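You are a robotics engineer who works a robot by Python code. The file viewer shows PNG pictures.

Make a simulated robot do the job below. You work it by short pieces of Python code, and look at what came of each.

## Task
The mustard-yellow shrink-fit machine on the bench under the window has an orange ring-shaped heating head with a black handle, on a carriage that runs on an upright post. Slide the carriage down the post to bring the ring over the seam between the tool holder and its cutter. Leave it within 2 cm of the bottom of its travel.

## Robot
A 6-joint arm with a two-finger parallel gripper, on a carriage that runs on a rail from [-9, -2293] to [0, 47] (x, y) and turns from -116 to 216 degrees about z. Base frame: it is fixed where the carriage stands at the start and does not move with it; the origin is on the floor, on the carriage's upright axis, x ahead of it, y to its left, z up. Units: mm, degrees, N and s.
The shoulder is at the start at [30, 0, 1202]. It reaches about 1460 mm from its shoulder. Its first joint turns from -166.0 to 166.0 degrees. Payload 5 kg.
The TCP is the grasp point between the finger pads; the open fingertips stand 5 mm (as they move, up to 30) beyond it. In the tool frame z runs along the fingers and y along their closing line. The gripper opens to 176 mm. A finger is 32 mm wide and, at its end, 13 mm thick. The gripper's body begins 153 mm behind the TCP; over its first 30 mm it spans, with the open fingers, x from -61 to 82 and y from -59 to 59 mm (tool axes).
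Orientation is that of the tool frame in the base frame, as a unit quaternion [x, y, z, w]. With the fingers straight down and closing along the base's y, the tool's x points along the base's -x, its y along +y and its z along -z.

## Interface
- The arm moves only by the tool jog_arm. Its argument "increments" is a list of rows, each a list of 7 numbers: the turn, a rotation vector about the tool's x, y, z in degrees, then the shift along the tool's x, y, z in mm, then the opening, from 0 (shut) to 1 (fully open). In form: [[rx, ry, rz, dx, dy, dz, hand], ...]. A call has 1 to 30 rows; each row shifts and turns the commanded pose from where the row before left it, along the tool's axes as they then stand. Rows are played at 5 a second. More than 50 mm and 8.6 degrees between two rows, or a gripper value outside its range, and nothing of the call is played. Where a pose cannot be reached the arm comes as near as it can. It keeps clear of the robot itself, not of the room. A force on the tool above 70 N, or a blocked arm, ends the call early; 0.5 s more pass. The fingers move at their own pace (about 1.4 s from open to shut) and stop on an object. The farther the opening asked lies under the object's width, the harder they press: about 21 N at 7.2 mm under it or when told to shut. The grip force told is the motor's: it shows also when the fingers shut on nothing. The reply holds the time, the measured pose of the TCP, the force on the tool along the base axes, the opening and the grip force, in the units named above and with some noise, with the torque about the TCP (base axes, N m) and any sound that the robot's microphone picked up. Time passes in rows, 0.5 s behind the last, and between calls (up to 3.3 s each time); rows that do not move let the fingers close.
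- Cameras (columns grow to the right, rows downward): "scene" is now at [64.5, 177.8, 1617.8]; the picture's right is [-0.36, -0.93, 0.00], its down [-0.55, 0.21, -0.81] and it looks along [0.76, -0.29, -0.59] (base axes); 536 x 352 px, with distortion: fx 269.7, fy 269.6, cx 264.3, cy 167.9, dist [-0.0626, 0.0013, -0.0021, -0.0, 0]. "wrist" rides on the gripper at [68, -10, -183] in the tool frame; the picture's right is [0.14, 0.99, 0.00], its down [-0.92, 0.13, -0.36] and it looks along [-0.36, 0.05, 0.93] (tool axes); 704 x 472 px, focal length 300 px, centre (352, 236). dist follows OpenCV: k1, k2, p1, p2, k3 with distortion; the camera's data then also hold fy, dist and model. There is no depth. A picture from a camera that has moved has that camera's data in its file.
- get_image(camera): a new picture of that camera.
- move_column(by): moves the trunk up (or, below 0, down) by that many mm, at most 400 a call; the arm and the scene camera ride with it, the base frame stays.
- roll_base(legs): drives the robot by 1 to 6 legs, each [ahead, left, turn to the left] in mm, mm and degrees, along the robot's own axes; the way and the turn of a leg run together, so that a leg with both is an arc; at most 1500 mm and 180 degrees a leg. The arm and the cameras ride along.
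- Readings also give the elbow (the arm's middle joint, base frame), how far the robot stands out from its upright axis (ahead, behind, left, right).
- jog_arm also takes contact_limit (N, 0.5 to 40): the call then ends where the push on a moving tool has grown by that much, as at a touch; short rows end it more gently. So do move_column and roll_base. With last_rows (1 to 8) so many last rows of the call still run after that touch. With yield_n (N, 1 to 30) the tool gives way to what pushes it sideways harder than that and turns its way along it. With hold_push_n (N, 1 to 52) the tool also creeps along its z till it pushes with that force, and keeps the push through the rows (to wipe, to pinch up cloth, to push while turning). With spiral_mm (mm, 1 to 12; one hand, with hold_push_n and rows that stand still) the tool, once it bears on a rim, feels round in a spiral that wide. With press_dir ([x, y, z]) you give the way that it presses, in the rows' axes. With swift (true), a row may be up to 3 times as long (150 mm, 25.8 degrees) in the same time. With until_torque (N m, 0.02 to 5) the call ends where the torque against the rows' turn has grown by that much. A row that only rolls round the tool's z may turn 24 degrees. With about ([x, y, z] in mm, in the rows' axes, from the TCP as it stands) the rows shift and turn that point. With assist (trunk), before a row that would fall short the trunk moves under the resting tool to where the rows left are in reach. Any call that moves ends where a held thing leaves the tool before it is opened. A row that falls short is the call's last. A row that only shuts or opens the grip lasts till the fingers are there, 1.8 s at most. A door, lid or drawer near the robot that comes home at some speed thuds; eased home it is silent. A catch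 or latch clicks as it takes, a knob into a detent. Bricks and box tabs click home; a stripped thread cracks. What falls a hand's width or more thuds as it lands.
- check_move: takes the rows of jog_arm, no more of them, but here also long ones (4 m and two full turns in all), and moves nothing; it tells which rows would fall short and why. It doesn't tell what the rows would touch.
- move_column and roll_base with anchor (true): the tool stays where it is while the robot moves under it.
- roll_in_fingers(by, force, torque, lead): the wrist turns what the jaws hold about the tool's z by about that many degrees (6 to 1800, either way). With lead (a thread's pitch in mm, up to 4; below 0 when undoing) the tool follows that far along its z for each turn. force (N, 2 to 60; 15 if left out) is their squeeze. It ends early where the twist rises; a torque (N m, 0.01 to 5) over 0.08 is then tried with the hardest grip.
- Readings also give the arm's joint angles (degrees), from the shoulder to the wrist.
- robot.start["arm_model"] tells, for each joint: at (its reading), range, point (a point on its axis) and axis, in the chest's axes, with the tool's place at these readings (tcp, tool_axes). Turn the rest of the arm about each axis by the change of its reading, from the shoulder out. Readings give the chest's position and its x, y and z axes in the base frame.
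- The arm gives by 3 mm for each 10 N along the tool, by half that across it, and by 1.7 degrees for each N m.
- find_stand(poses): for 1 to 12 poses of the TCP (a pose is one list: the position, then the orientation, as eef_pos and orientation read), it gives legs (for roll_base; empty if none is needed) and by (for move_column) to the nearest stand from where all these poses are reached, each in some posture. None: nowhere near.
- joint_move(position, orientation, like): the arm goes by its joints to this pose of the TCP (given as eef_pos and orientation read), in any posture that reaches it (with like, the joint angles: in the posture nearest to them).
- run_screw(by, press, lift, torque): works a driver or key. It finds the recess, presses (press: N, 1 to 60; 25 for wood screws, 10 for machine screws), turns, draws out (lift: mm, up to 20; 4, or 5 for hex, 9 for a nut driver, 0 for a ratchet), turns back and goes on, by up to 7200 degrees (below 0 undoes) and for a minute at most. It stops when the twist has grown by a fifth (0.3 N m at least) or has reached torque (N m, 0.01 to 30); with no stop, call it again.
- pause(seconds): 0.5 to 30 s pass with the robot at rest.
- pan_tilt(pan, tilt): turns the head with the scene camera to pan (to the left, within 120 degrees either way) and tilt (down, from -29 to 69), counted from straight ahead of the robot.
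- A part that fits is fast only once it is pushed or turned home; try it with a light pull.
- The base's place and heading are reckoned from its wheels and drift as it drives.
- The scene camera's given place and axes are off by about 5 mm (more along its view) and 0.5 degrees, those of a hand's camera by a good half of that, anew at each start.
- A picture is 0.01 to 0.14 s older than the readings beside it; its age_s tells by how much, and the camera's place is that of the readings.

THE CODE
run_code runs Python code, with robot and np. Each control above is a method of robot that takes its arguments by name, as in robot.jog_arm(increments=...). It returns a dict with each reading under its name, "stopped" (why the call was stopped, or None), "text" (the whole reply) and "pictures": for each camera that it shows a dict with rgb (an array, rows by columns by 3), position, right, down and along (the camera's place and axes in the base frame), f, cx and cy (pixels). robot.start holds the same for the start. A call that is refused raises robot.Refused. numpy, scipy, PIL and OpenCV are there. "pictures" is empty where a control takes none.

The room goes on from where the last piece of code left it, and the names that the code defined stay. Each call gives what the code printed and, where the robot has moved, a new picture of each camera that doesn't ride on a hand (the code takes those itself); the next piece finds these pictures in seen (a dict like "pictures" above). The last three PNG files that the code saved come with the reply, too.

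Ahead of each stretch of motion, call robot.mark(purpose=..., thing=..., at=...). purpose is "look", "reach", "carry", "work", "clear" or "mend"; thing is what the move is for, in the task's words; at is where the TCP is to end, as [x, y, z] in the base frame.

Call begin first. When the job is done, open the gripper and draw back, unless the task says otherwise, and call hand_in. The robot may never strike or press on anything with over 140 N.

Request:
begin()

```text
The code runs in /workdir/runs/start0.
time: 0.0
eef_pos: [715.1, -74.4, 1444.5]
orientation: [0.0, 1.0, 0.0, 0.0]
wrist_force: [0.1, 0.7, 0.5]
moment: [-0.01, -0.04, -0.01]
width: 176.0
grasp_force: 0.1
joint angles: [6.2, 15.6, 0.0, 84.5, 0.0, 79.9, -6.2]
elbow: [248.3, -24.9, 1816.6]
trunk travel left (down, up): [-169.0, 181.0]
robot x, y, heading: [1.4, 1.7, 0.2]
stands out: [776.0, 247.0, 359.0, 2523.0]
chest position: [-0.5, 0.4, 1203.2]
chest axes: [[1.0, 0.0, 0.0], [0.0, 1.0, 0.0], [0.0, 0.0, 1.0]]
head pan, tilt: [-20.9, 35.9]
at 0 s; pictures: scene
```

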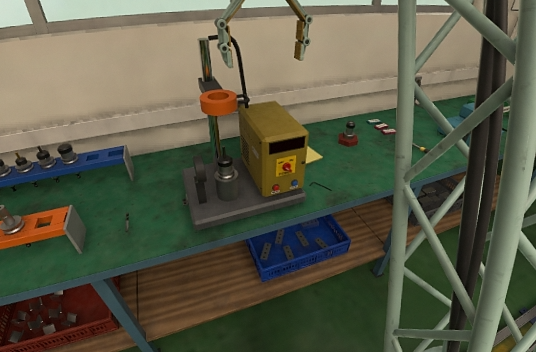

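```python
from PIL import Image
import cv2
print({k:v for k,v in robot.start.items() if k not in('pictures','text')})
s=robot.get_image(camera='scene'); w=robot.get_image(camera='wrist')
print(s.keys()); 
S0=s['pictures']['scene']; W0=w['pictures']['wrist']
for p in (S0,W0): print({k:v for k,v in p.items() if k!='rgb'})
Image.fromarray(S0['rgb']).crop((160,0,340,240)).resize((900,1200),Image.LANCZOS).save('s.png')
Image.fromarray(W0['rgb']).resize((1408,944),Image.LANCZOS).save('w.png')
```

```text
{'stopped': None, 'time': 0.0, 'eef_pos': [715.1, -74.4, 1444.5], 'orientation': [0.0, 1.0, 0.0, 0.0], 'wrist_force': [0.1, 0.7, 0.5], 'moment': [-0.01, -0.04, -0.01], 'width': 176.0, 'grasp_force': 0.1, 'joint angles': [6.2, 15.6, 0.0, 84.5, 0.0, 79.9, -6.2], 'elbow': [248.3, -24.9, 1816.6], 'trunk travel left (down, up)': [-169.0, 181.0], 'robot x, y, heading': [1.4, 1.7, 0.2], 'stands out': [776.0, 247.0, 359.0, 2523.0], 'chest position': [-0.5, 0.4, 1203.2], 'chest axes': [[1.0, 0.0, 0.0], [0.0, 1.0, 0.0], [0.0, 0.0, 1.0]], 'head pan, tilt': [-20.9, 35.9], 'arm_model': {'at': [6.22, 15.65, 0.0, 84.48, 0.0, 79.87, -6.22], 'range': [[-164.0, 164.0], [-84.0, 118.0], [0.0, 0.0], [2.0, 147.0], [-164.0, 164.0], [-115.0, 115.0], [-172.0, 172.0]], 'point': [[30.0, 0.0, -178.0], [30.0, 0.0, 0.0], [82.3, -5.7, 187.7], [247.3, -23.7, 613.4], [402.5, -40.6, 631.2], [715.5, -74.7, 574.9], [715.5, -74.7, 504.9]], 'axis': [[0.0, 0.0, -1.0], [0.1083, 0.9941, 0.0], [0.0, 0.0, 0.0], [0.1083, 0.9941, 0.0], [0.9786, -0.1066, -0.1759], [0.1083, 0.9941, 0.0], [0.0, 0.0, -1.0]], 'slides': [False, False, False, False, False, False, False], 'tcp': [715.5, -74.7, 241.9], 'tool_axes': [[-1.0, -0.0001, 0.0], [-0.0001, 1.0, 0.0], [0.0, 0.0, -1.0]]}}
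dict_keys(['stopped', 'text', 'taken', 'pictures'])
{'position': array([  64.5,  177.8, 1617.8]), 'right': array([-0.3563, -0.9344,  0.    ]), 'down': array([-0.5477,  0.2089, -0.8102]), 'along': array([ 0.757 , -0.2887, -0.5862]), 'f': 269.7, 'cx': 264.3, 'cy': 167.9, 'fy': 269.6, 'dist': array([-0.0626,  0.0013, -0.0021, -0.    ,  0.    ]), 'model': 'radial', 'age_s': 0.033}
{'position': array([ 646.6,  -84.1, 1627.1]), 'right': array([-0.138 ,  0.9904, -0.0016]), 'down': array([0.9229, 0.1292, 0.3627]), 'along': array([ 0.3594,  0.0486, -0.9319]), 'f': 300.4, 'cx': 352.0, 'cy': 236.0, 'age_s': 0.045}
at 0 s; pictures: s.png, w.png
```

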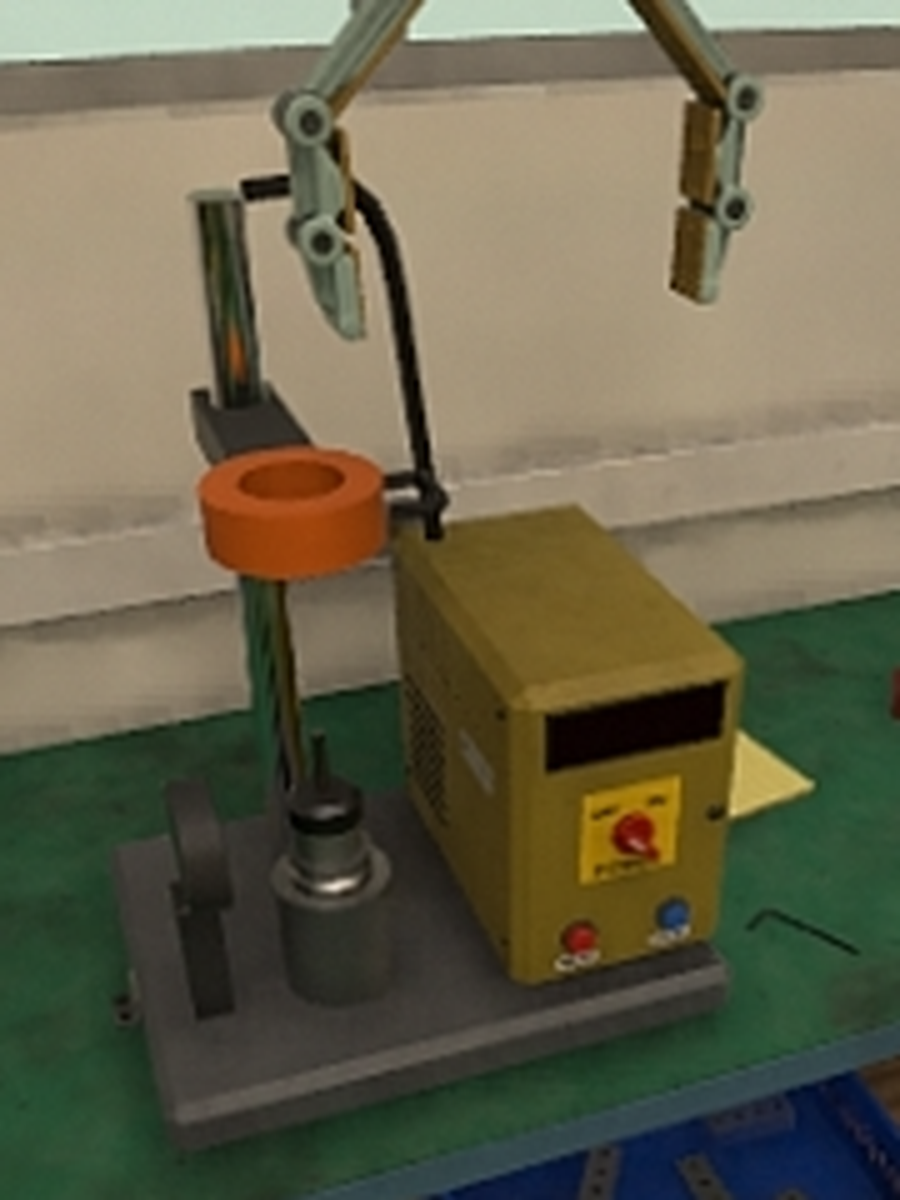

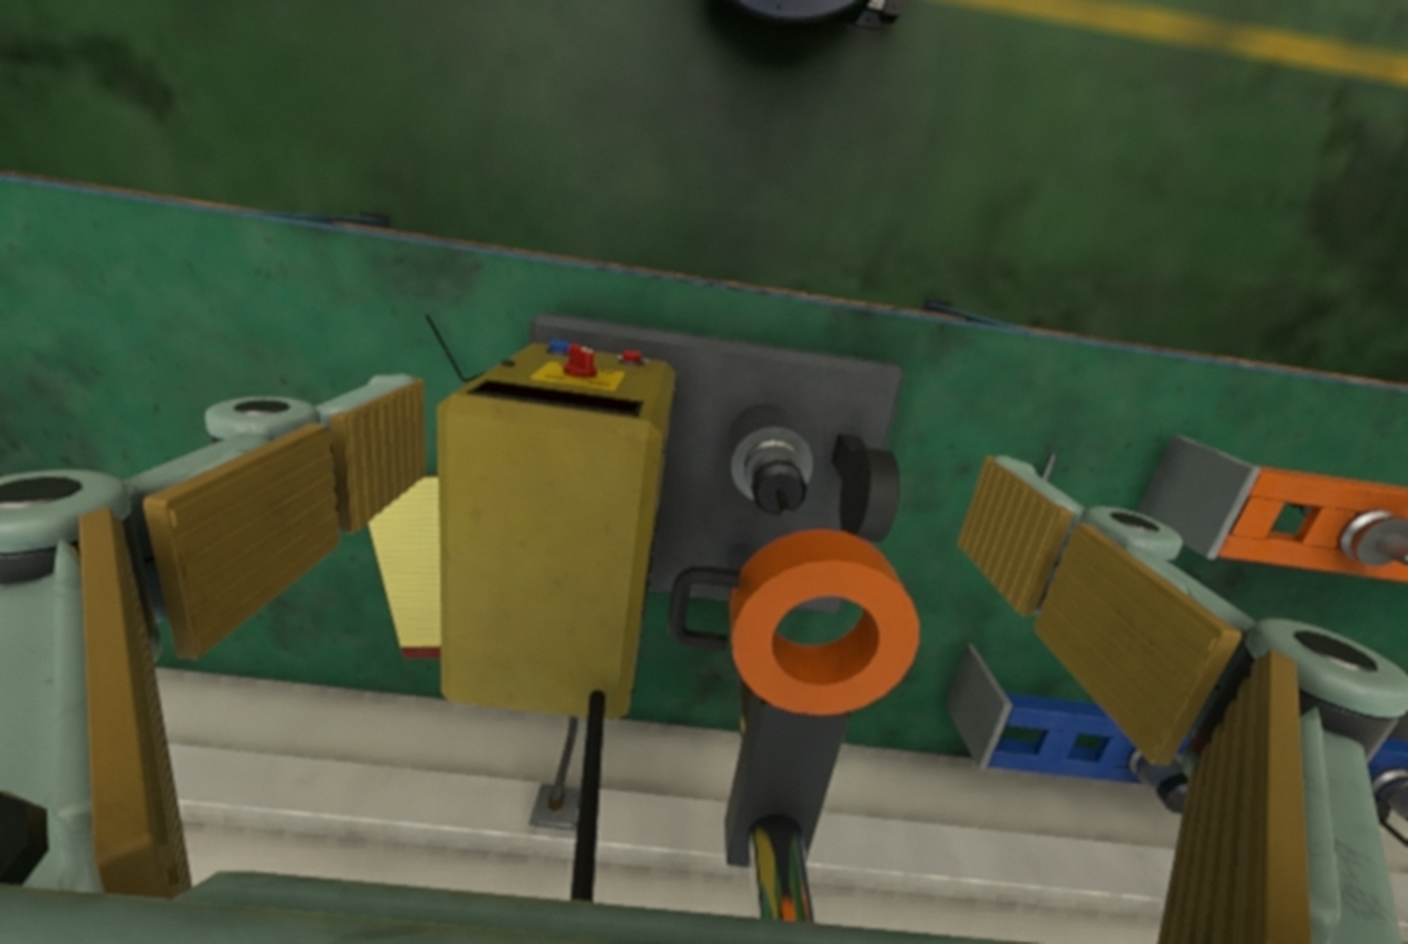

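```python
from PIL import ImageDraw
def avg(cam,n=8):
    ps=[robot.get_image(camera=cam)['pictures'][cam] for _ in range(n)]
    p=dict(ps[-1]); p['rgb']=np.mean([q['rgb'].astype(float) for q in ps],0).round().astype(np.uint8)
    for k in('position','right','down','along'): p[k]=np.mean([q[k] for q in ps],0)
    return p
def zoom(p,box,sc,name,gamma=1.0,pts=None,step=10):
    a=(255*(p['rgb']/255.)**gamma).astype(np.uint8)
    im=Image.fromarray(a).crop(box).resize(((box[2]-box[0])*sc,(box[3]-box[1])*sc),Image.BICUBIC)
    d=ImageDraw.Draw(im)
    for u in range((box[0]//step+1)*step,box[2],step):
        x=(u-box[0]+.5)*sc; d.line([x,0,x,8],fill='white'); d.text((x+2,8),str(u),fill='white')
    for v in range((box[1]//step+1)*step,box[3],step):
        y=(v-box[1]+.5)*sc; d.line([0,y,8,y],fill='white'); d.text((10,y-5),str(v),fill='white')
    if pts is not None:
        for u,v in pts:
            x=(u-box[0]+.5)*sc;y=(v-box[1]+.5)*sc; d.ellipse([x-2,y-2,x+2,y+2],fill='cyan')
    im.save(name)
def ray(p,u,v):
    K=np.array([[p['f'],0,p['cx']],[0,p.get('fy',p['f']),p['cy']],[0,0,1.]])
    x,y=cv2.undistortPoints(np.array([[[u,v]]],float),K,np.array(p.get('dist',np.zeros(5)),float))[0,0]
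    d=x*p['right']+y*p['down']+p['along']; return p['position'],d/np.linalg.norm(d)
def proj(p,P):
    P=np.atleast_2d(P).astype(float)-p['position']; c=np.stack([P@p['right'],P@p['down'],P@p['along']],1)
    K=np.array([[p['f'],0,p['cx']],[0,p.get('fy',p['f']),p['cy']],[0,0,1.]])
    return cv2.projectPoints(c,np.zeros(3),np.zeros(3),K,np.array(p.get('dist',np.zeros(5)),float))[0][:,0]
def tri(*obs):
    A=np.zeros((3,3));b=np.zeros(3);rs=[ray(*o) for o in obs]
    for o,d in rs:
        M=np.eye(3)-np.outer(d,d);A+=M;b+=M@o
    P=np.linalg.solve(A,b); return P.round(1),[round(float(np.linalg.norm(np.cross(P-o,d))),1) for o,d in rs]
def onz(p,u,v,z):
    o,d=ray(p,u,v); return (o+d*(z-o[2])/d[2]).round(1)
S0=avg('scene');W0=avg('wrist')
zoom(S0,(185,60,275,140),12,'s.png',0.7)
zoom(S0,(175,120,285,230),10,'s2.png',0.7)
zoom(W0,(290,180,480,460),5,'w.png',0.7)
```

```text
at 0 s; pictures: s.png, s2.png, w.png
```

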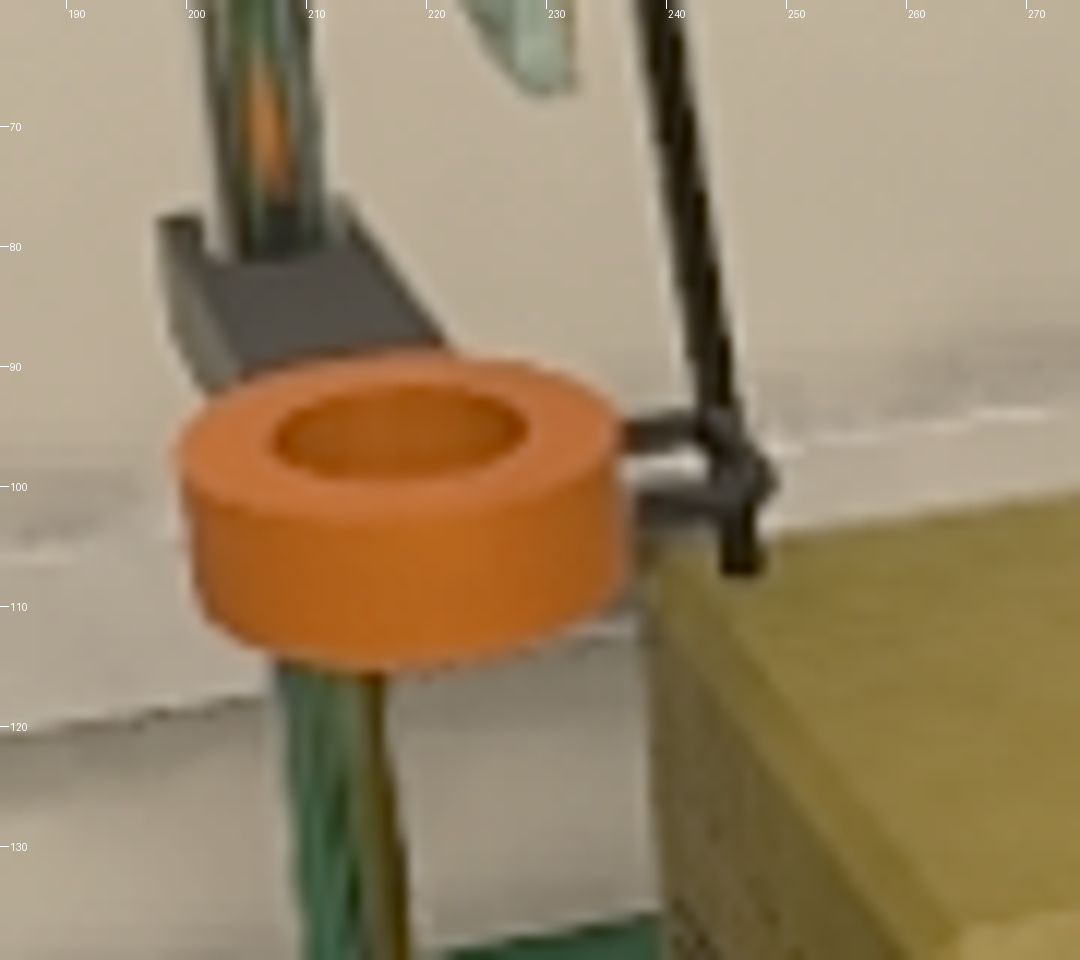

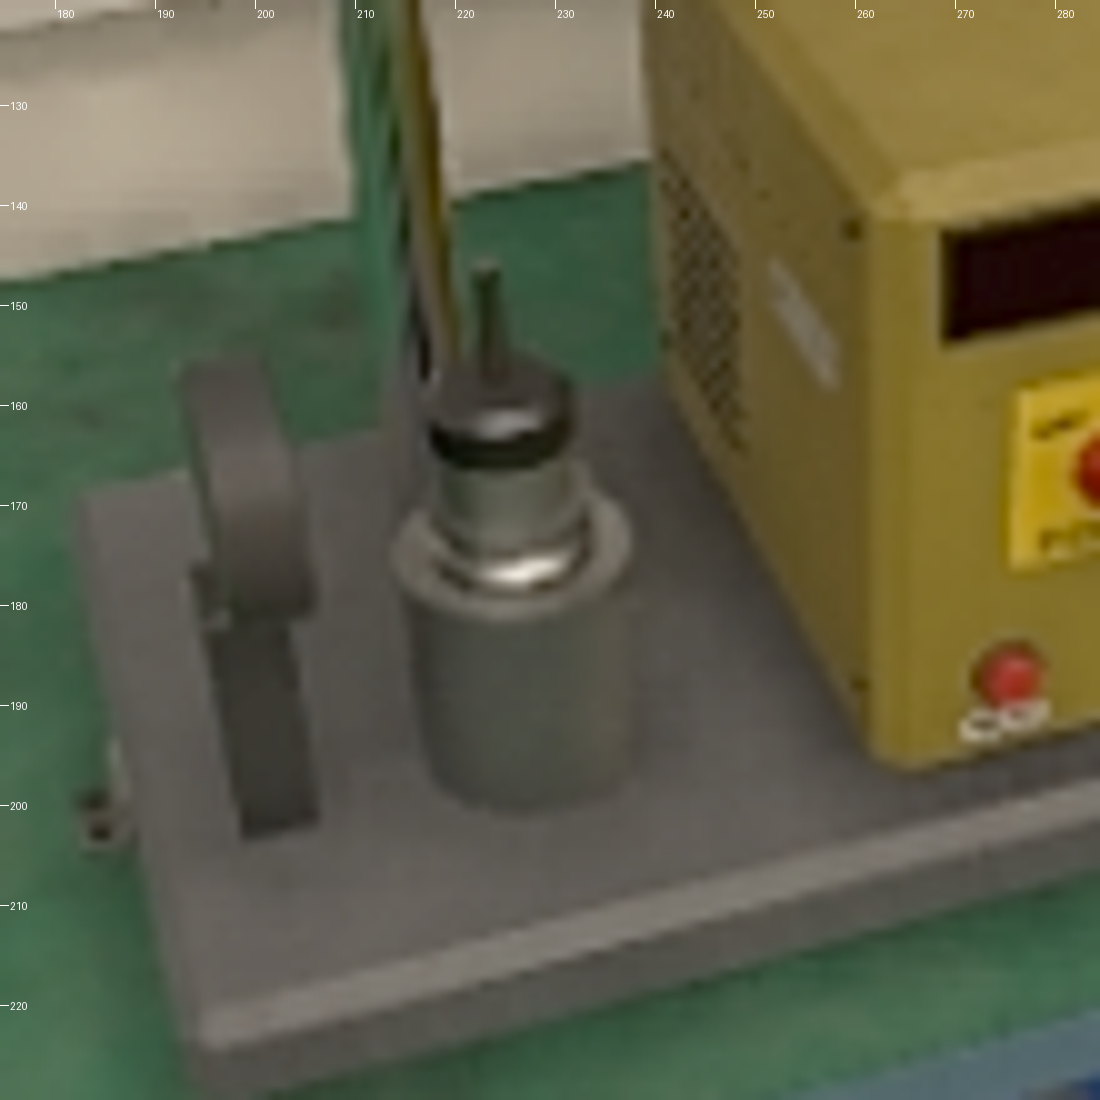

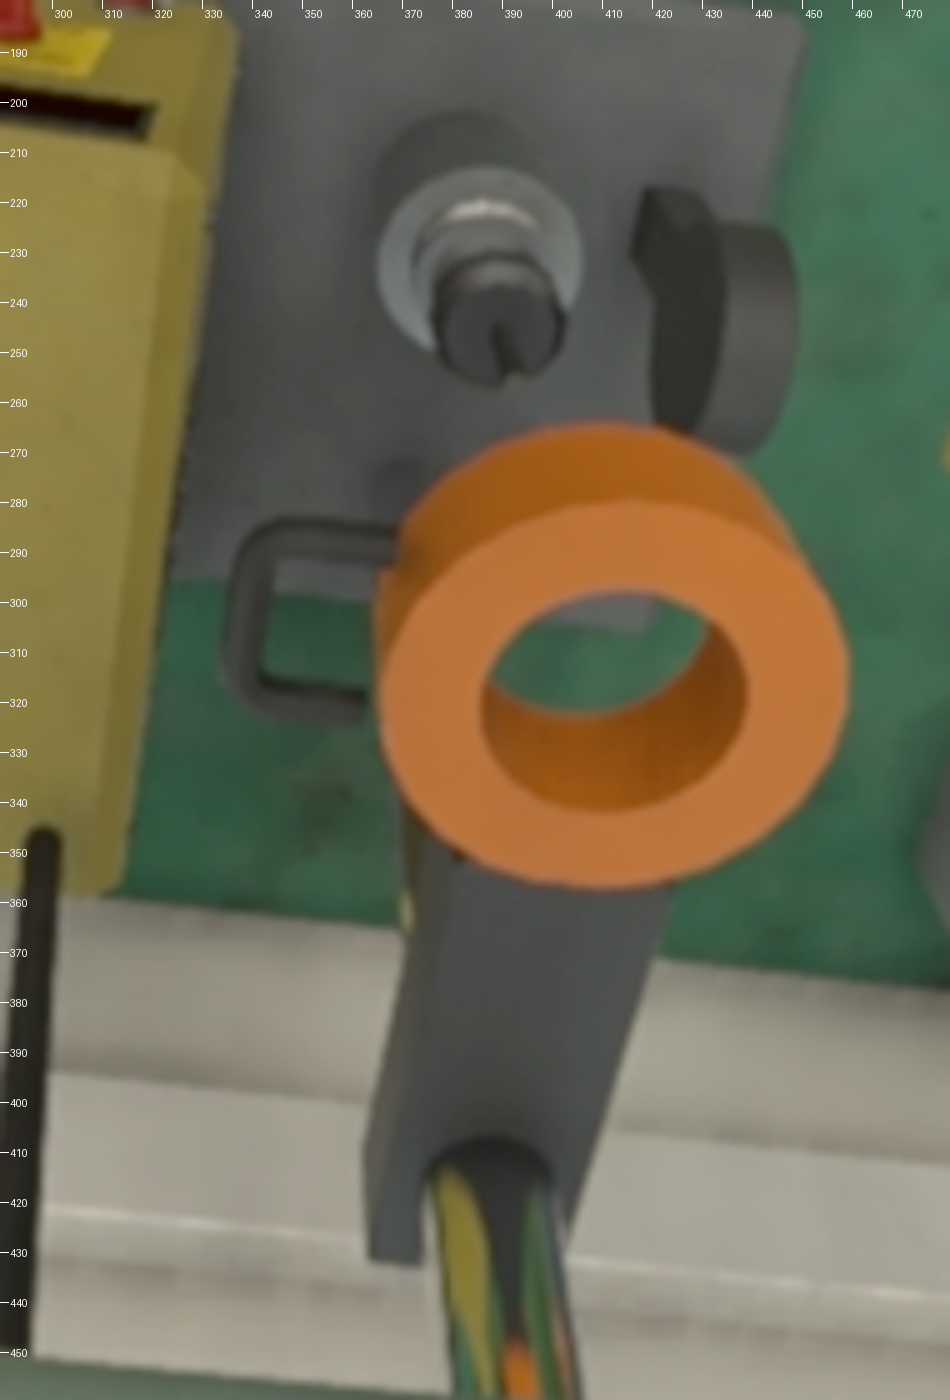

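```python
pairs={
'ring top':((217.7,95.5),(412,319.5)),
'cutter tip':((223,146),(392,255)),
'holder top':((224.4,158),(389,245)),
'pot top':((225.8,174),(385.5,232)),
'handle near corner':((246.5,100.5),(341.5,287.5)),
'handle far corner':((243.5,94.8),(339,317.5)),
'box top front left':((264.5,137),(324,210)),
'cable foot':((246.3,107),(298.3,346.5)),
'carriage back left':((197.7,77.5),(402,435)),
'carriage back right':((213,76),(363.5,432)),
'base front left':((194.5,222),(448,185)),
'red button':((275.7,187),(315.5,177)),
}
for k,(a,b) in pairs.items(): print(k,tri((S0,*a),(W0,*b)))
```

```text
ring top (array([ 871.5,   24.4, 1310.3]), [1.0, 1.0])
cutter tip (array([ 867.6,   22.5, 1127.9]), [3.2, 3.2])
holder top (array([ 868.8,   22.4, 1077.1]), [2.5, 2.5])
pot top (array([ 868.2,   23.1, 1005.3]), [3.0, 3.0])
handle near corner (array([ 853.2,  -66.3, 1286.8]), [4.1, 4.1])
handle far corner (array([ 895.2,  -66.5, 1291.7]), [1.3, 1.3])
box top front left (array([ 784. , -103.8, 1182.8]), [6.1, 6.1])
cable foot (array([1060.8, -127. , 1172.7]), [3.7, 3.7])
carriage back left (array([1081.3,   53.1, 1309.8]), [0.1, 0.1])
carriage back right (array([1087.3,   -5.3, 1306.8]), [0.2, 0.2])
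base front left (array([764.2, 170.7, 903.7]), [5.2, 5.2])
red button (array([ 777.1, -144.5,  963.9]), [4.2, 4.2])
at 0 s; pictures: none, as the robot has not moved
```

```python
from scipy.spatial.transform import Rotation as Rot, Slerp
for nm,pts,z in [('ring outer',[(365.5,320),(459.3,315),(415,279.7),(410,357.3)],1310),
  ('ring inner',[(385.6,321),(439.3,318),(414,297.3),(410,342)],1310),
  ('handle',[(355,283),(355,291),(352,316.5),(352,323.5),(335,303),(343,303),(368,289),(362,321)],1286),
  ('box top edge',[(324,210),(308,356)],1180),('box side edge',[(331,218),(314.5,353)],1168),('box foot',[(337,188)],912)]:
    print(nm,[onz(W0,u,v,z).tolist() for u,v in pts])
def rows_to(p0,R0,p1,R1,h0,h1,n):
    t=np.linspace(0,1,n+1); s=t*t*(3-2*t)
    sl=Slerp([0,1],Rot.concatenate([R0,R1])); Rs=sl(s); P=np.array(p0)+np.outer(s,np.array(p1)-np.array(p0))
    rows=[]
    for i in range(n):
        rv=(Rs[i].inv()*Rs[i+1]).as_rotvec(degrees=True); d=Rs[i].inv().apply(P[i+1]-P[i])
        rows.append([*map(float,rv),*map(float,d),float(h0+(h1-h0)*t[i+1])])
    return rows
R0=Rot.from_quat(robot.start['orientation']); p0=np.array(robot.start['eef_pos'])
Rg=Rot.from_matrix(np.array([[0,1,0],[1,0,0],[0,0,-1.]]).T)
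rows=rows_to(p0,R0,[873,-56,1375],Rg,1,0.52,17)
print(robot.check_move(increments=rows+[[0,0,0,0,0,80,.5],[0,0,0,0,0,240,.5]])['text'])
```

```text
ring outer [[880.0, -34.8, 1310.0], [856.0, 81.2, 1310.0], [814.2, 15.1, 1310.0], [931.3, 33.7, 1310.0]]
ring inner [[877.9, -9.2, 1310.0], [864.0, 57.3, 1310.0], [838.5, 19.1, 1310.0], [906.2, 28.4, 1310.0]]
handle [[842.4, -53.4, 1286.0], [854.3, -51.7, 1286.0], [894.5, -50.1, 1286.0], [905.9, -48.5, 1286.0], [876.3, -75.5, 1286.0], [874.8, -65.0, 1286.0], [848.9, -35.3, 1286.0], [899.9, -35.5, 1286.0]]
box top edge [[782.3, -109.6, 1180.0], [1071.8, -109.6, 1180.0]]
box side edge [[797.7, -97.8, 1168.0], [1074.1, -98.5, 1168.0]]
box foot [[804.7, -99.6, 912.0]]
every row is in reach
at 0 s; pictures: scene
```

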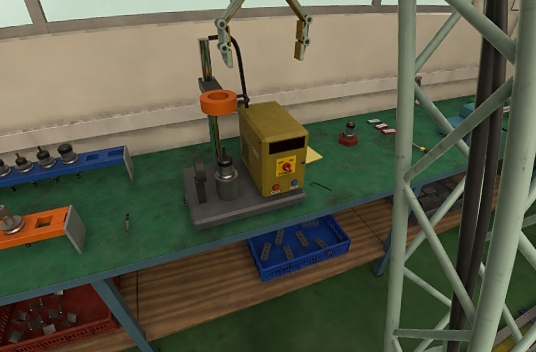

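```python
def show(r):
    print({k:r[k] for k in ('stopped','time','eef_pos','orientation','wrist_force','moment','width','grasp_force','joint angles') if k in r})
robot.mark(purpose='reach',thing='black handle of the heating head',at=[874,-59,1370])
r=robot.jog_arm(increments=rows_to(p0,R0,[874,-59,1370],Rg,1,0.53,17)); print(r['text'])
S1=avg('scene');W1=avg('wrist')
zoom(W1,(0,0,704,472),2,'w.png',0.75,step=50)
zoom(S1,(170,0,310,140),8,'s.png',0.7)
```

```text
time: 3.9
eef_pos: [873.9, -57.5, 1368.9]
orientation: [0.708, 0.706, -0.001, -0.002]
wrist_force: [0.7, -1.0, -0.1]
moment: [-0.05, 0.05, 0.02]
width: 93.5
grasp_force: 0.0
joint angles: [3.9, 31.3, 0.0, 68.0, 0.0, 80.9, 86.3]
elbow: [403.2, -25.5, 1731.3]
joints allow a turn about the tool's z of: [80.0, -250.0]
trunk travel left (down, up): [-169.0, 181.0]
robot x, y, heading: [1.4, 1.7, 0.2]
stands out: [952.0, 247.0, 359.0, 2523.0]
chest position: [-0.3, 0.6, 1203.2]
chest axes: [[1.0, 0.0001, -0.0002], [-0.0001, 1.0, -0.0002], [0.0002, 0.0002, 1.0]]
head pan, tilt: [-20.9, 35.9]
at 4 s; pictures: scene, w.png, s.png
```

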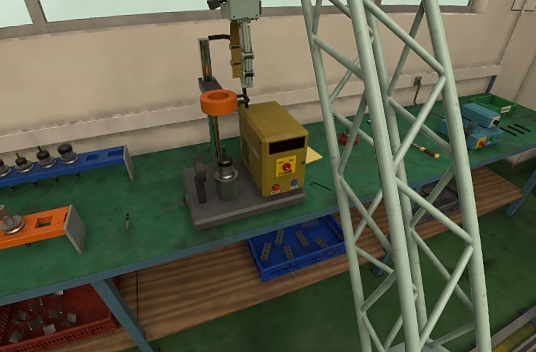

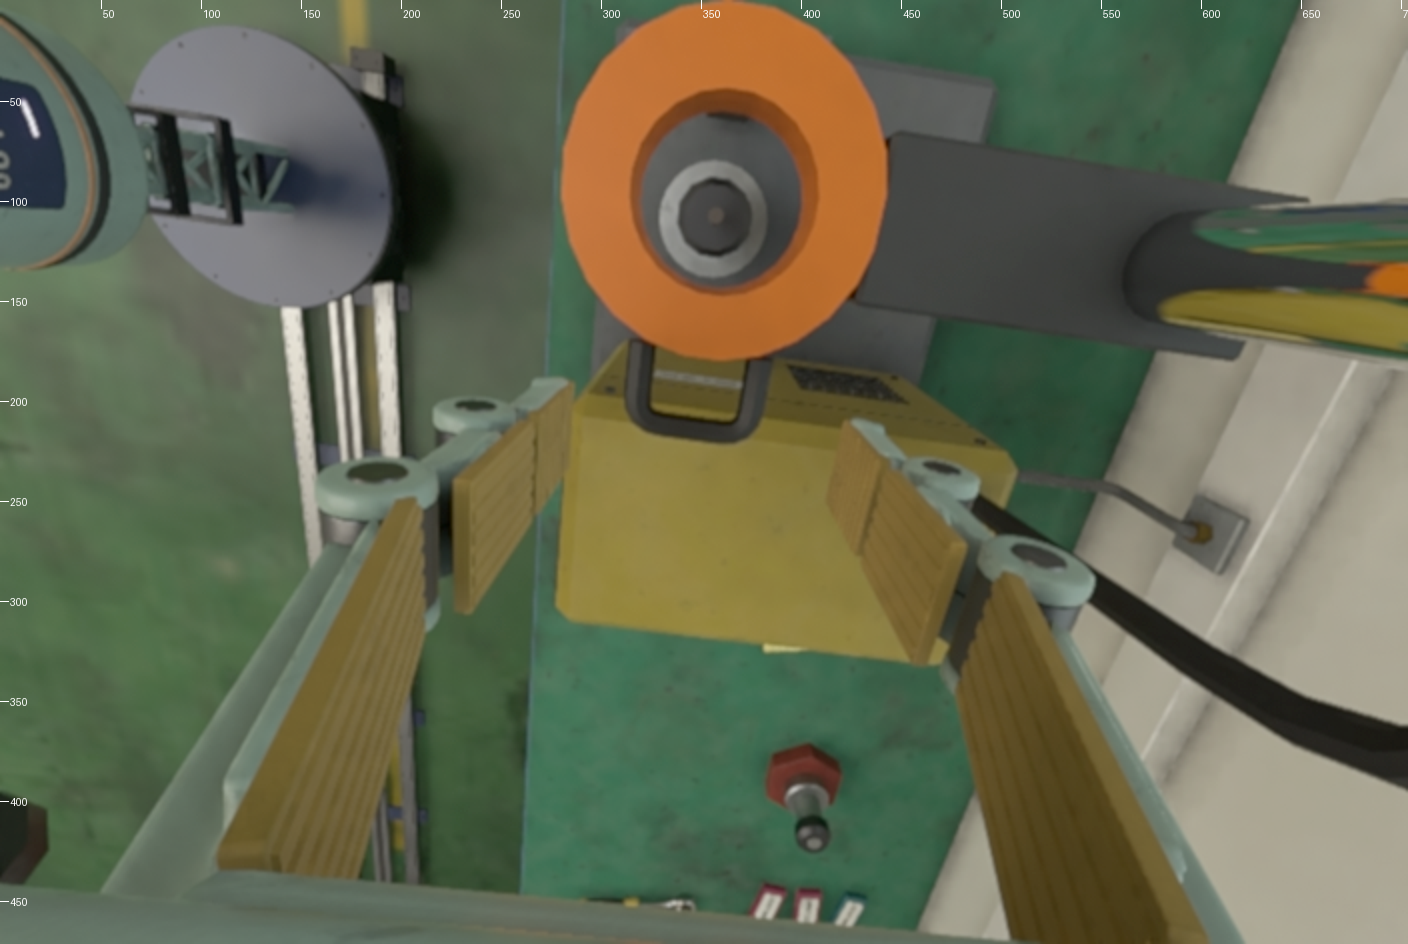

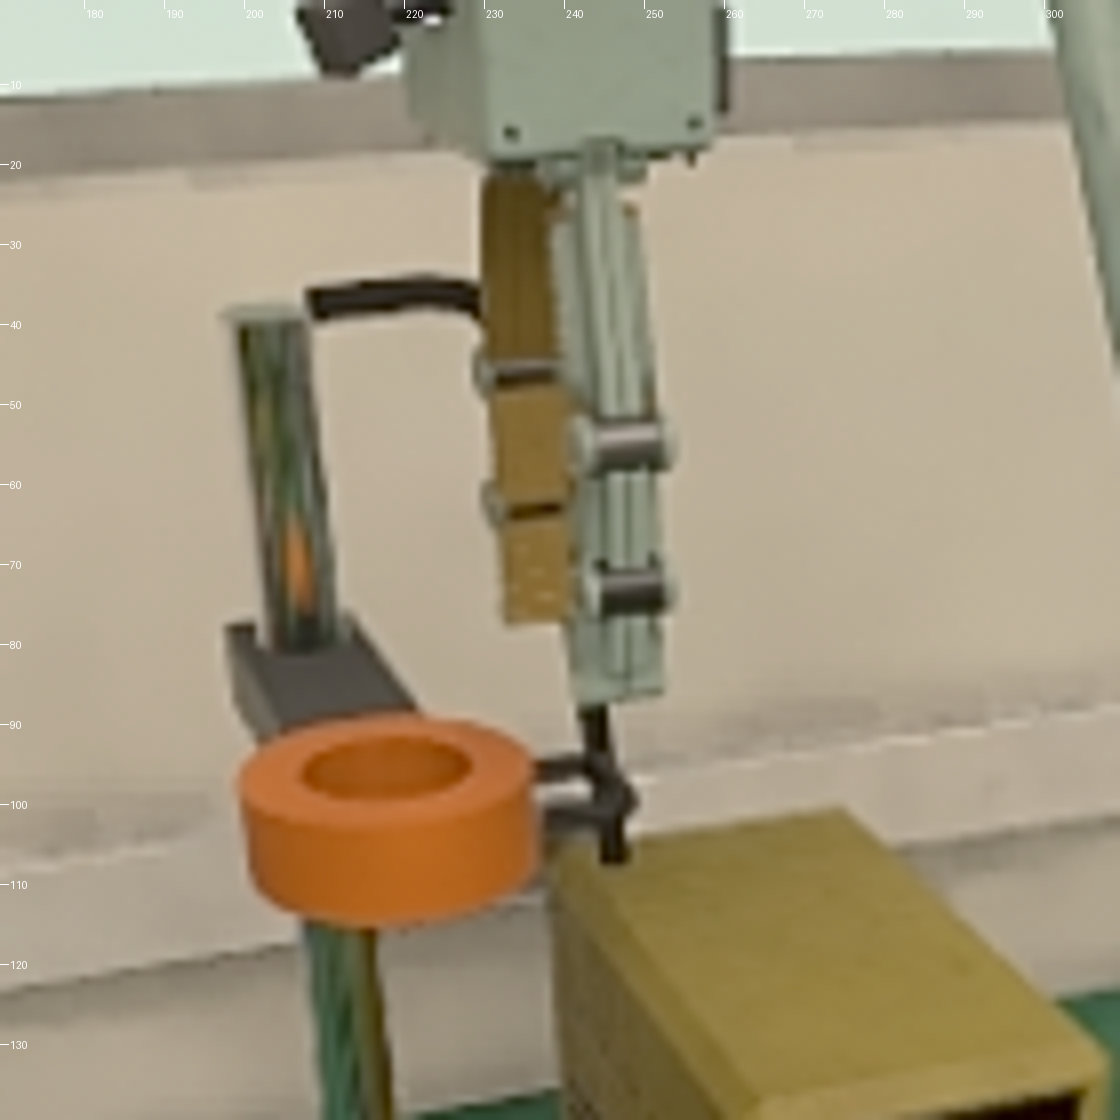

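```python
zoom(W1,(260,140,460,270),7,'w.png',0.7)
print({k:v for k,v in W1.items() if k!='rgb'})
print('ring',tri((W0,412,319.5),(W1,362,96)),tri((S0,217.7,95.5),(W0,412,319.5),(W1,362,96)))
print('tip',tri((W0,392,255),(W1,357.7,107.3)),tri((S0,223,146),(W1,357.7,107.3)))
print('hn',tri((W0,341.5,287.5),(W1,320.5,208.5)),tri((S0,246.5,100.5),(W1,320.5,208.5)))
print('hf',tri((W0,339,317.5),(W1,373,214.5)),tri((S0,243.5,94.8),(W1,373,214.5)))
for z in (1283,1287,1291):
    print(z,[onz(W1,u,v,z).tolist() for u,v in [(312.7,195),(324.5,195),(372,200),(382.5,200),(347,208.5),(346,219)]])
print('ring',[onz(W1,u,v,1310).tolist() for u,v in [(280.5,90),(443.5,90),(360,180),(365,0)]])
print('tips',[onz(W1,u,v,1345).tolist() for u,v in [(286,191),(285,228),(422,210),(413,246)]])
print('tip near',tri((S1,241.5,87),(W1,282,189)),'tip far',tri((S1,232.7,77.7),(W1,422,210)))
```

```text
{'position': array([ 864.6,   10.9, 1551.4]), 'right': array([ 0.9908,  0.1353, -0.0045]), 'down': array([ 0.1277, -0.9237,  0.3613]), 'along': array([ 0.0447, -0.3585, -0.9325]), 'f': 300.4, 'cx': 352.0, 'cy': 236.0, 'age_s': 0.028}
ring (array([ 869.4,   25.4, 1311.2]), [2.3, 2.3]) (array([ 869.4,   25.4, 1311.5]), [0.2, 2.4, 2.3])
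tip (array([ 869.1,   24.1, 1118.2]), [2.8, 2.8]) (array([ 867.9,   25.9, 1129.6]), [0.5, 0.5])
hn (array([ 846.5,  -68.4, 1292.4]), [2.1, 2.1]) (array([ 846.2,  -63.2, 1292.3]), [3.2, 3.2])
hf (array([ 893.5,  -66.8, 1291.8]), [1.1, 1.1]) (array([ 892.9,  -64.9, 1293.3]), [0.3, 0.3])
1283 [[836.6, -57.5, 1283.0], [847.3, -56.1, 1283.0], [890.8, -54.8, 1283.0], [900.3, -53.5, 1283.0], [869.2, -65.9, 1283.0], [869.6, -76.1, 1283.0]]
1287 [[837.0, -56.5, 1287.0], [847.5, -55.1, 1287.0], [890.4, -53.8, 1287.0], [899.8, -52.5, 1287.0], [869.1, -64.7, 1287.0], [869.5, -74.8, 1287.0]]
1291 [[837.4, -55.5, 1291.0], [847.8, -54.1, 1291.0], [890.0, -52.8, 1291.0], [899.3, -51.5, 1291.0], [869.1, -63.6, 1291.0], [869.4, -73.5, 1291.0]]
ring [[809.4, 23.6, 1310.0], [926.5, 39.5, 1310.0], [876.0, -33.2, 1310.0], [862.1, 84.9, 1310.0]]
tips [[824.4, -41.4, 1345.0], [825.2, -68.9, 1345.0], [921.2, -41.9, 1345.0], [920.6, -70.1, 1345.0]]
tip near (array([ 821.9,  -39.2, 1345.8]), [0.9, 0.9]) tip far (array([ 921.5,  -40.3, 1344.6]), [1.7, 1.7])
at 4 s; pictures: w.png
```

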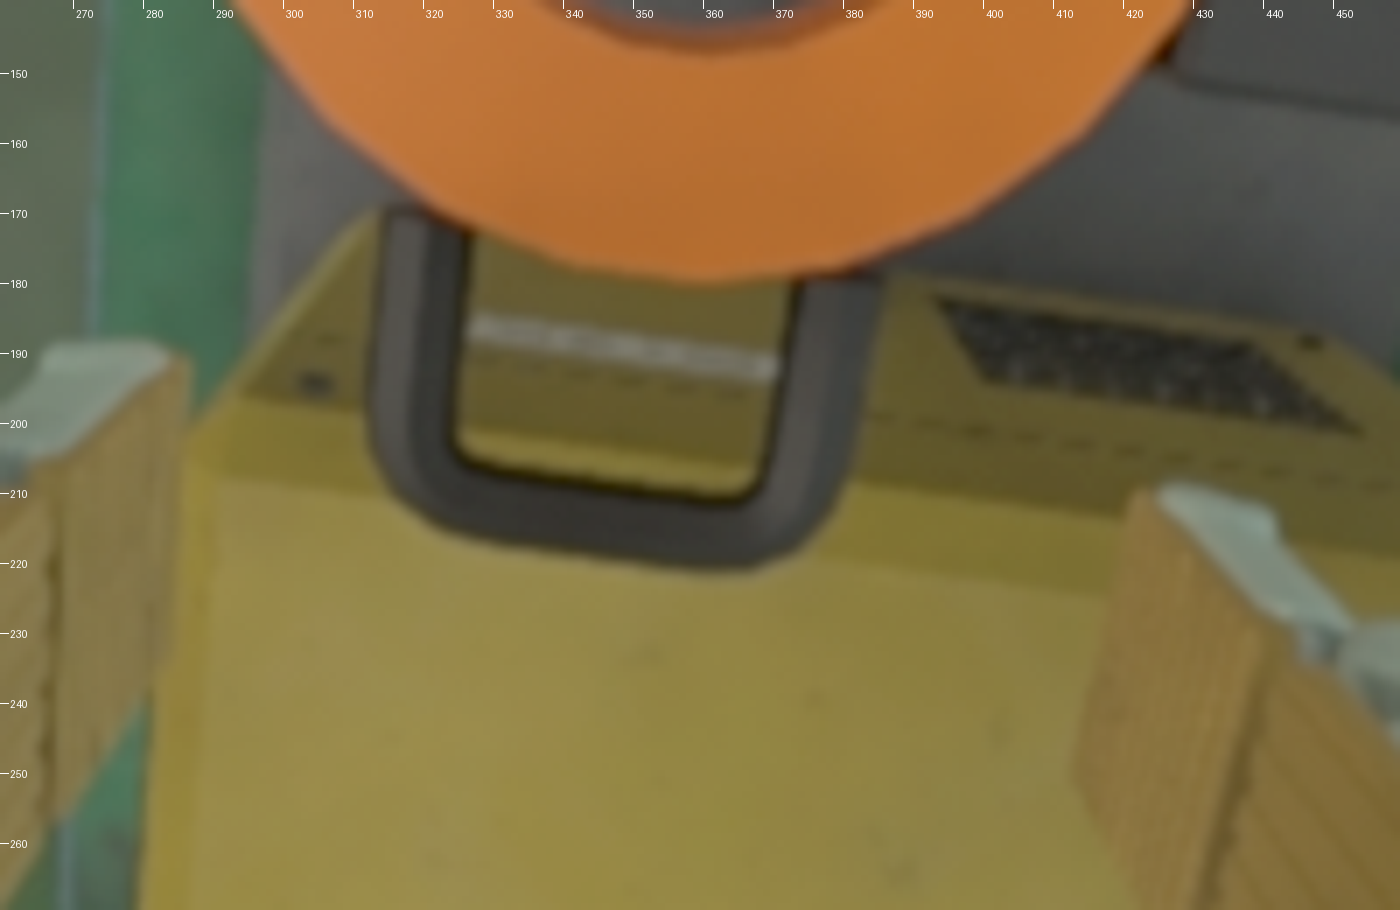

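```python
robot.mark(purpose='reach',thing='black handle of the heating head',at=[870,-55.5,1295])
rows=rows_to(r['eef_pos'],Rg,[870,-55.5,1295],Rg,0.53,0.47,6)+[[0,0,0,0,0,0,0.25]]
r=robot.jog_arm(increments=rows); print(r['text'])
S2=avg('scene');W2=avg('wrist')
zoom(W2,(0,0,704,472),2,'w.png',0.75,step=50)
zoom(S2,(170,20,310,160),8,'s.png',0.7)
```

```text
time: 6.2
eef_pos: [870.1, -57.8, 1295.3]
orientation: [0.708, 0.706, -0.002, 0.0]
wrist_force: [-2.9, 0.3, -0.6]
moment: [0.02, -0.55, 0.04]
width: 60.9
grasp_force: 20.4
joint angles: [3.9, 31.9, 0.0, 75.9, -0.2, 72.4, 86.4]
elbow: [412.6, -24.8, 1729.4]
joints allow a turn about the tool's z of: [80.0, -250.0]
trunk travel left (down, up): [-169.0, 181.0]
robot x, y, heading: [1.4, 1.7, 0.2]
stands out: [930.0, 247.0, 359.0, 2523.0]
chest position: [-0.6, 0.4, 1203.2]
chest axes: [[1.0, 0.0, 0.0001], [0.0, 1.0, 0.0], [-0.0001, 0.0, 1.0]]
head pan, tilt: [-20.9, 35.9]
at 6 s; pictures: scene, w.png, s.png
```

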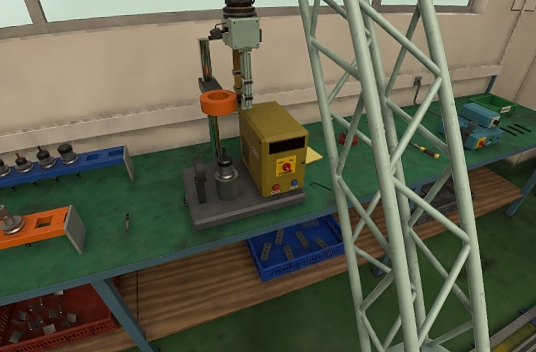

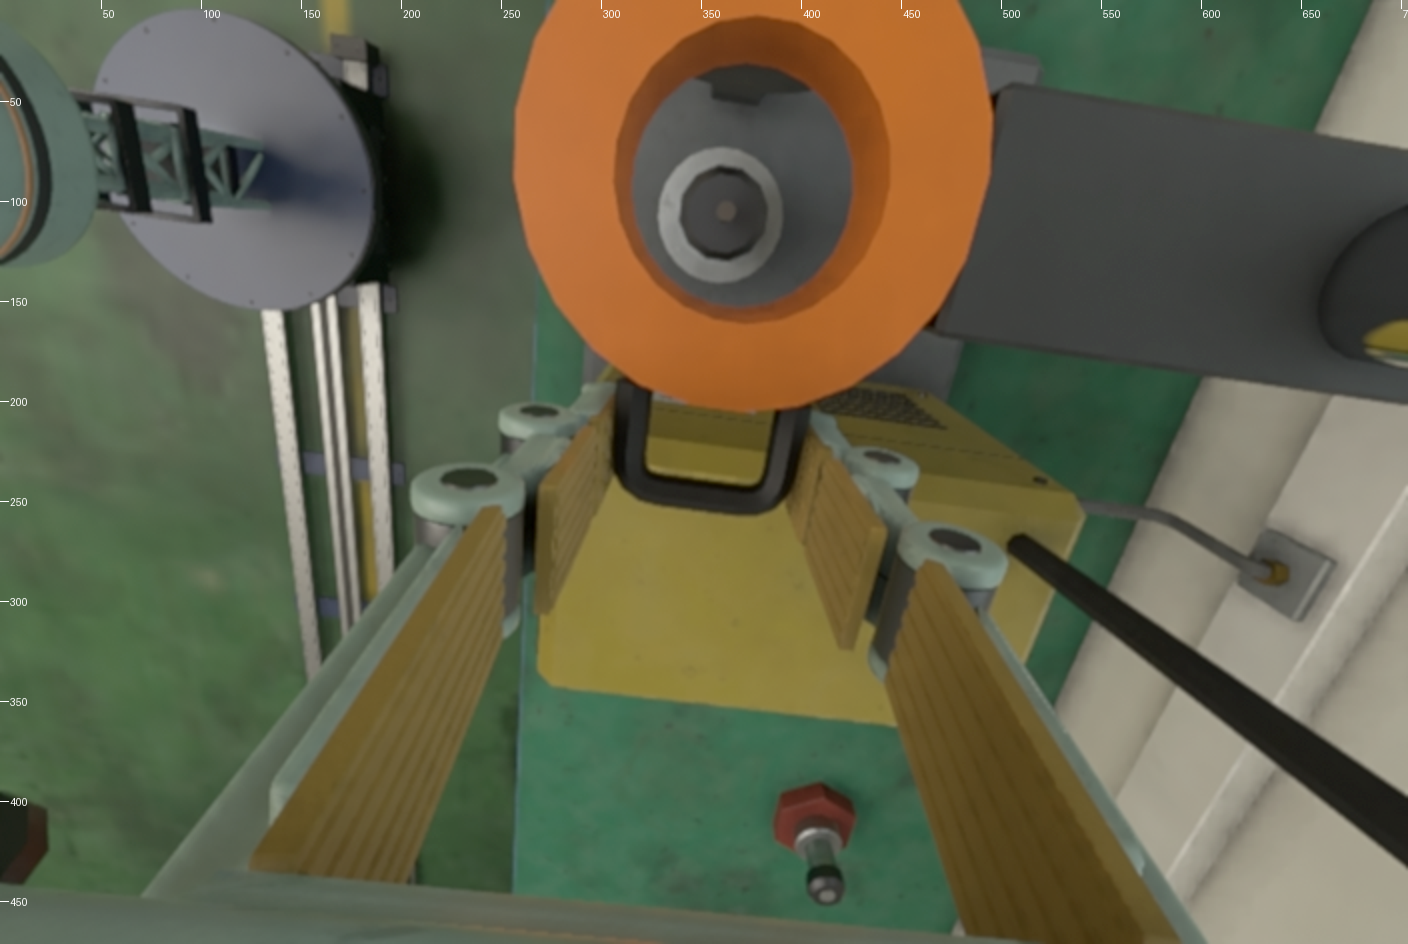

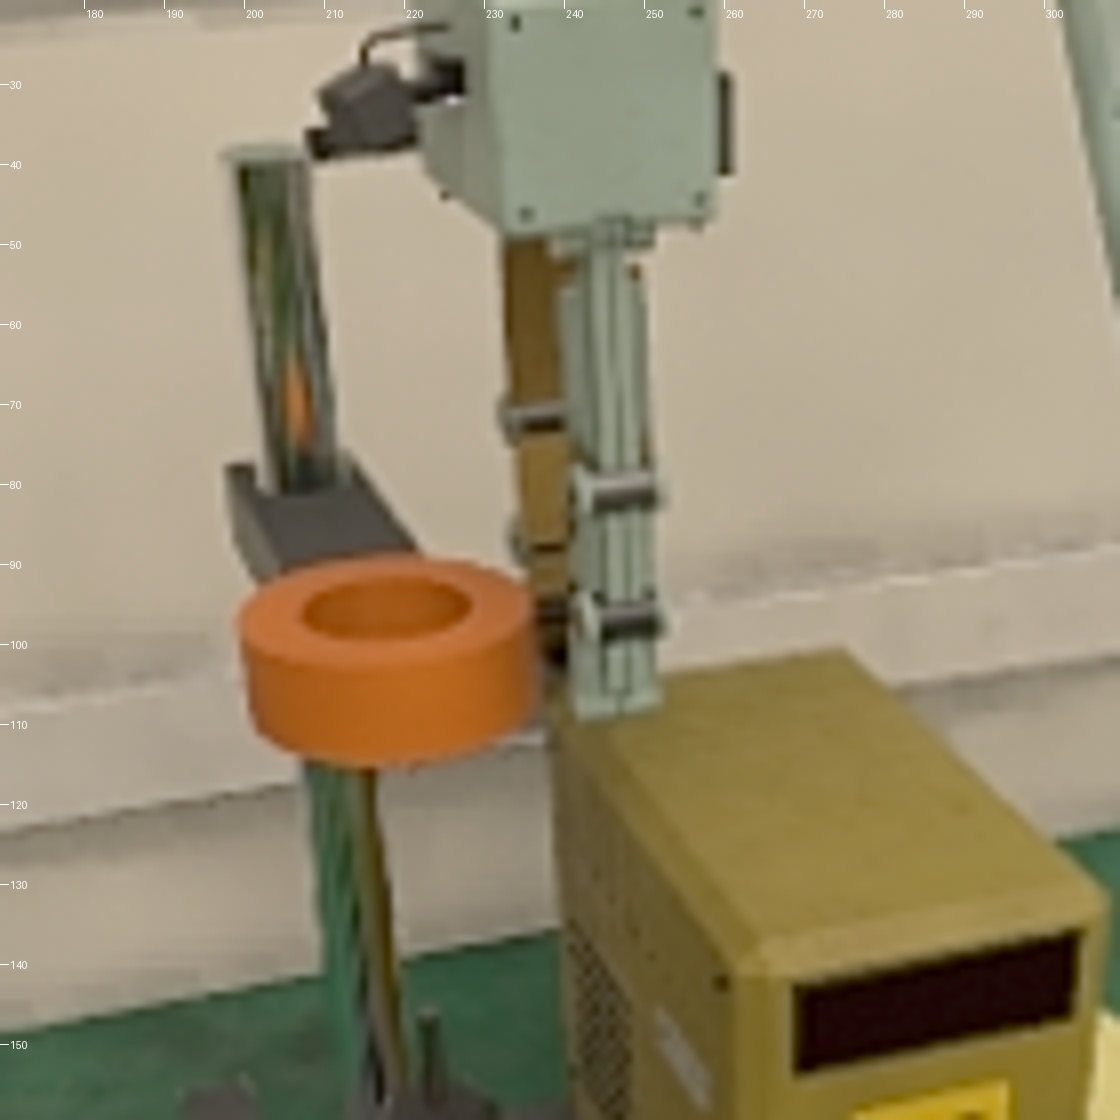

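```python
robot.mark(purpose='work',thing='carriage with the orange ring, by its black handle',at=[870,-58,1085])
r=robot.jog_arm(increments=[[0,0,0,0,0,5,0.25]]*7,contact_limit=32); print(r['text'])
S3=avg('scene');W3=avg('wrist')
zoom(W3,(0,0,704,472),2,'w.png',0.75,step=50)
zoom(S3,(170,20,310,160),8,'s.png',0.7)
```

```text
time: 8.1
eef_pos: [870.1, -58.2, 1261.3]
orientation: [0.708, 0.706, -0.002, 0.001]
wrist_force: [-3.5, -2.3, 4.5]
moment: [0.04, 0.31, -0.04]
width: 60.9
grasp_force: 20.4
joint angles: [3.8, 32.6, 0.0, 78.8, -0.2, 68.6, 86.4]
elbow: [417.2, -24.9, 1724.8]
joints allow a turn about the tool's z of: [80.0, -250.0]
trunk travel left (down, up): [-169.0, 181.0]
robot x, y, heading: [1.4, 1.7, 0.2]
stands out: [929.0, 247.0, 358.0, 2523.0]
chest position: [-0.6, 0.3, 1203.2]
chest axes: [[1.0, 0.0, 0.0001], [0.0, 1.0, 0.0001], [-0.0001, -0.0001, 1.0]]
head pan, tilt: [-20.9, 35.9]
at 8 s; pictures: scene, w.png, s.png
```

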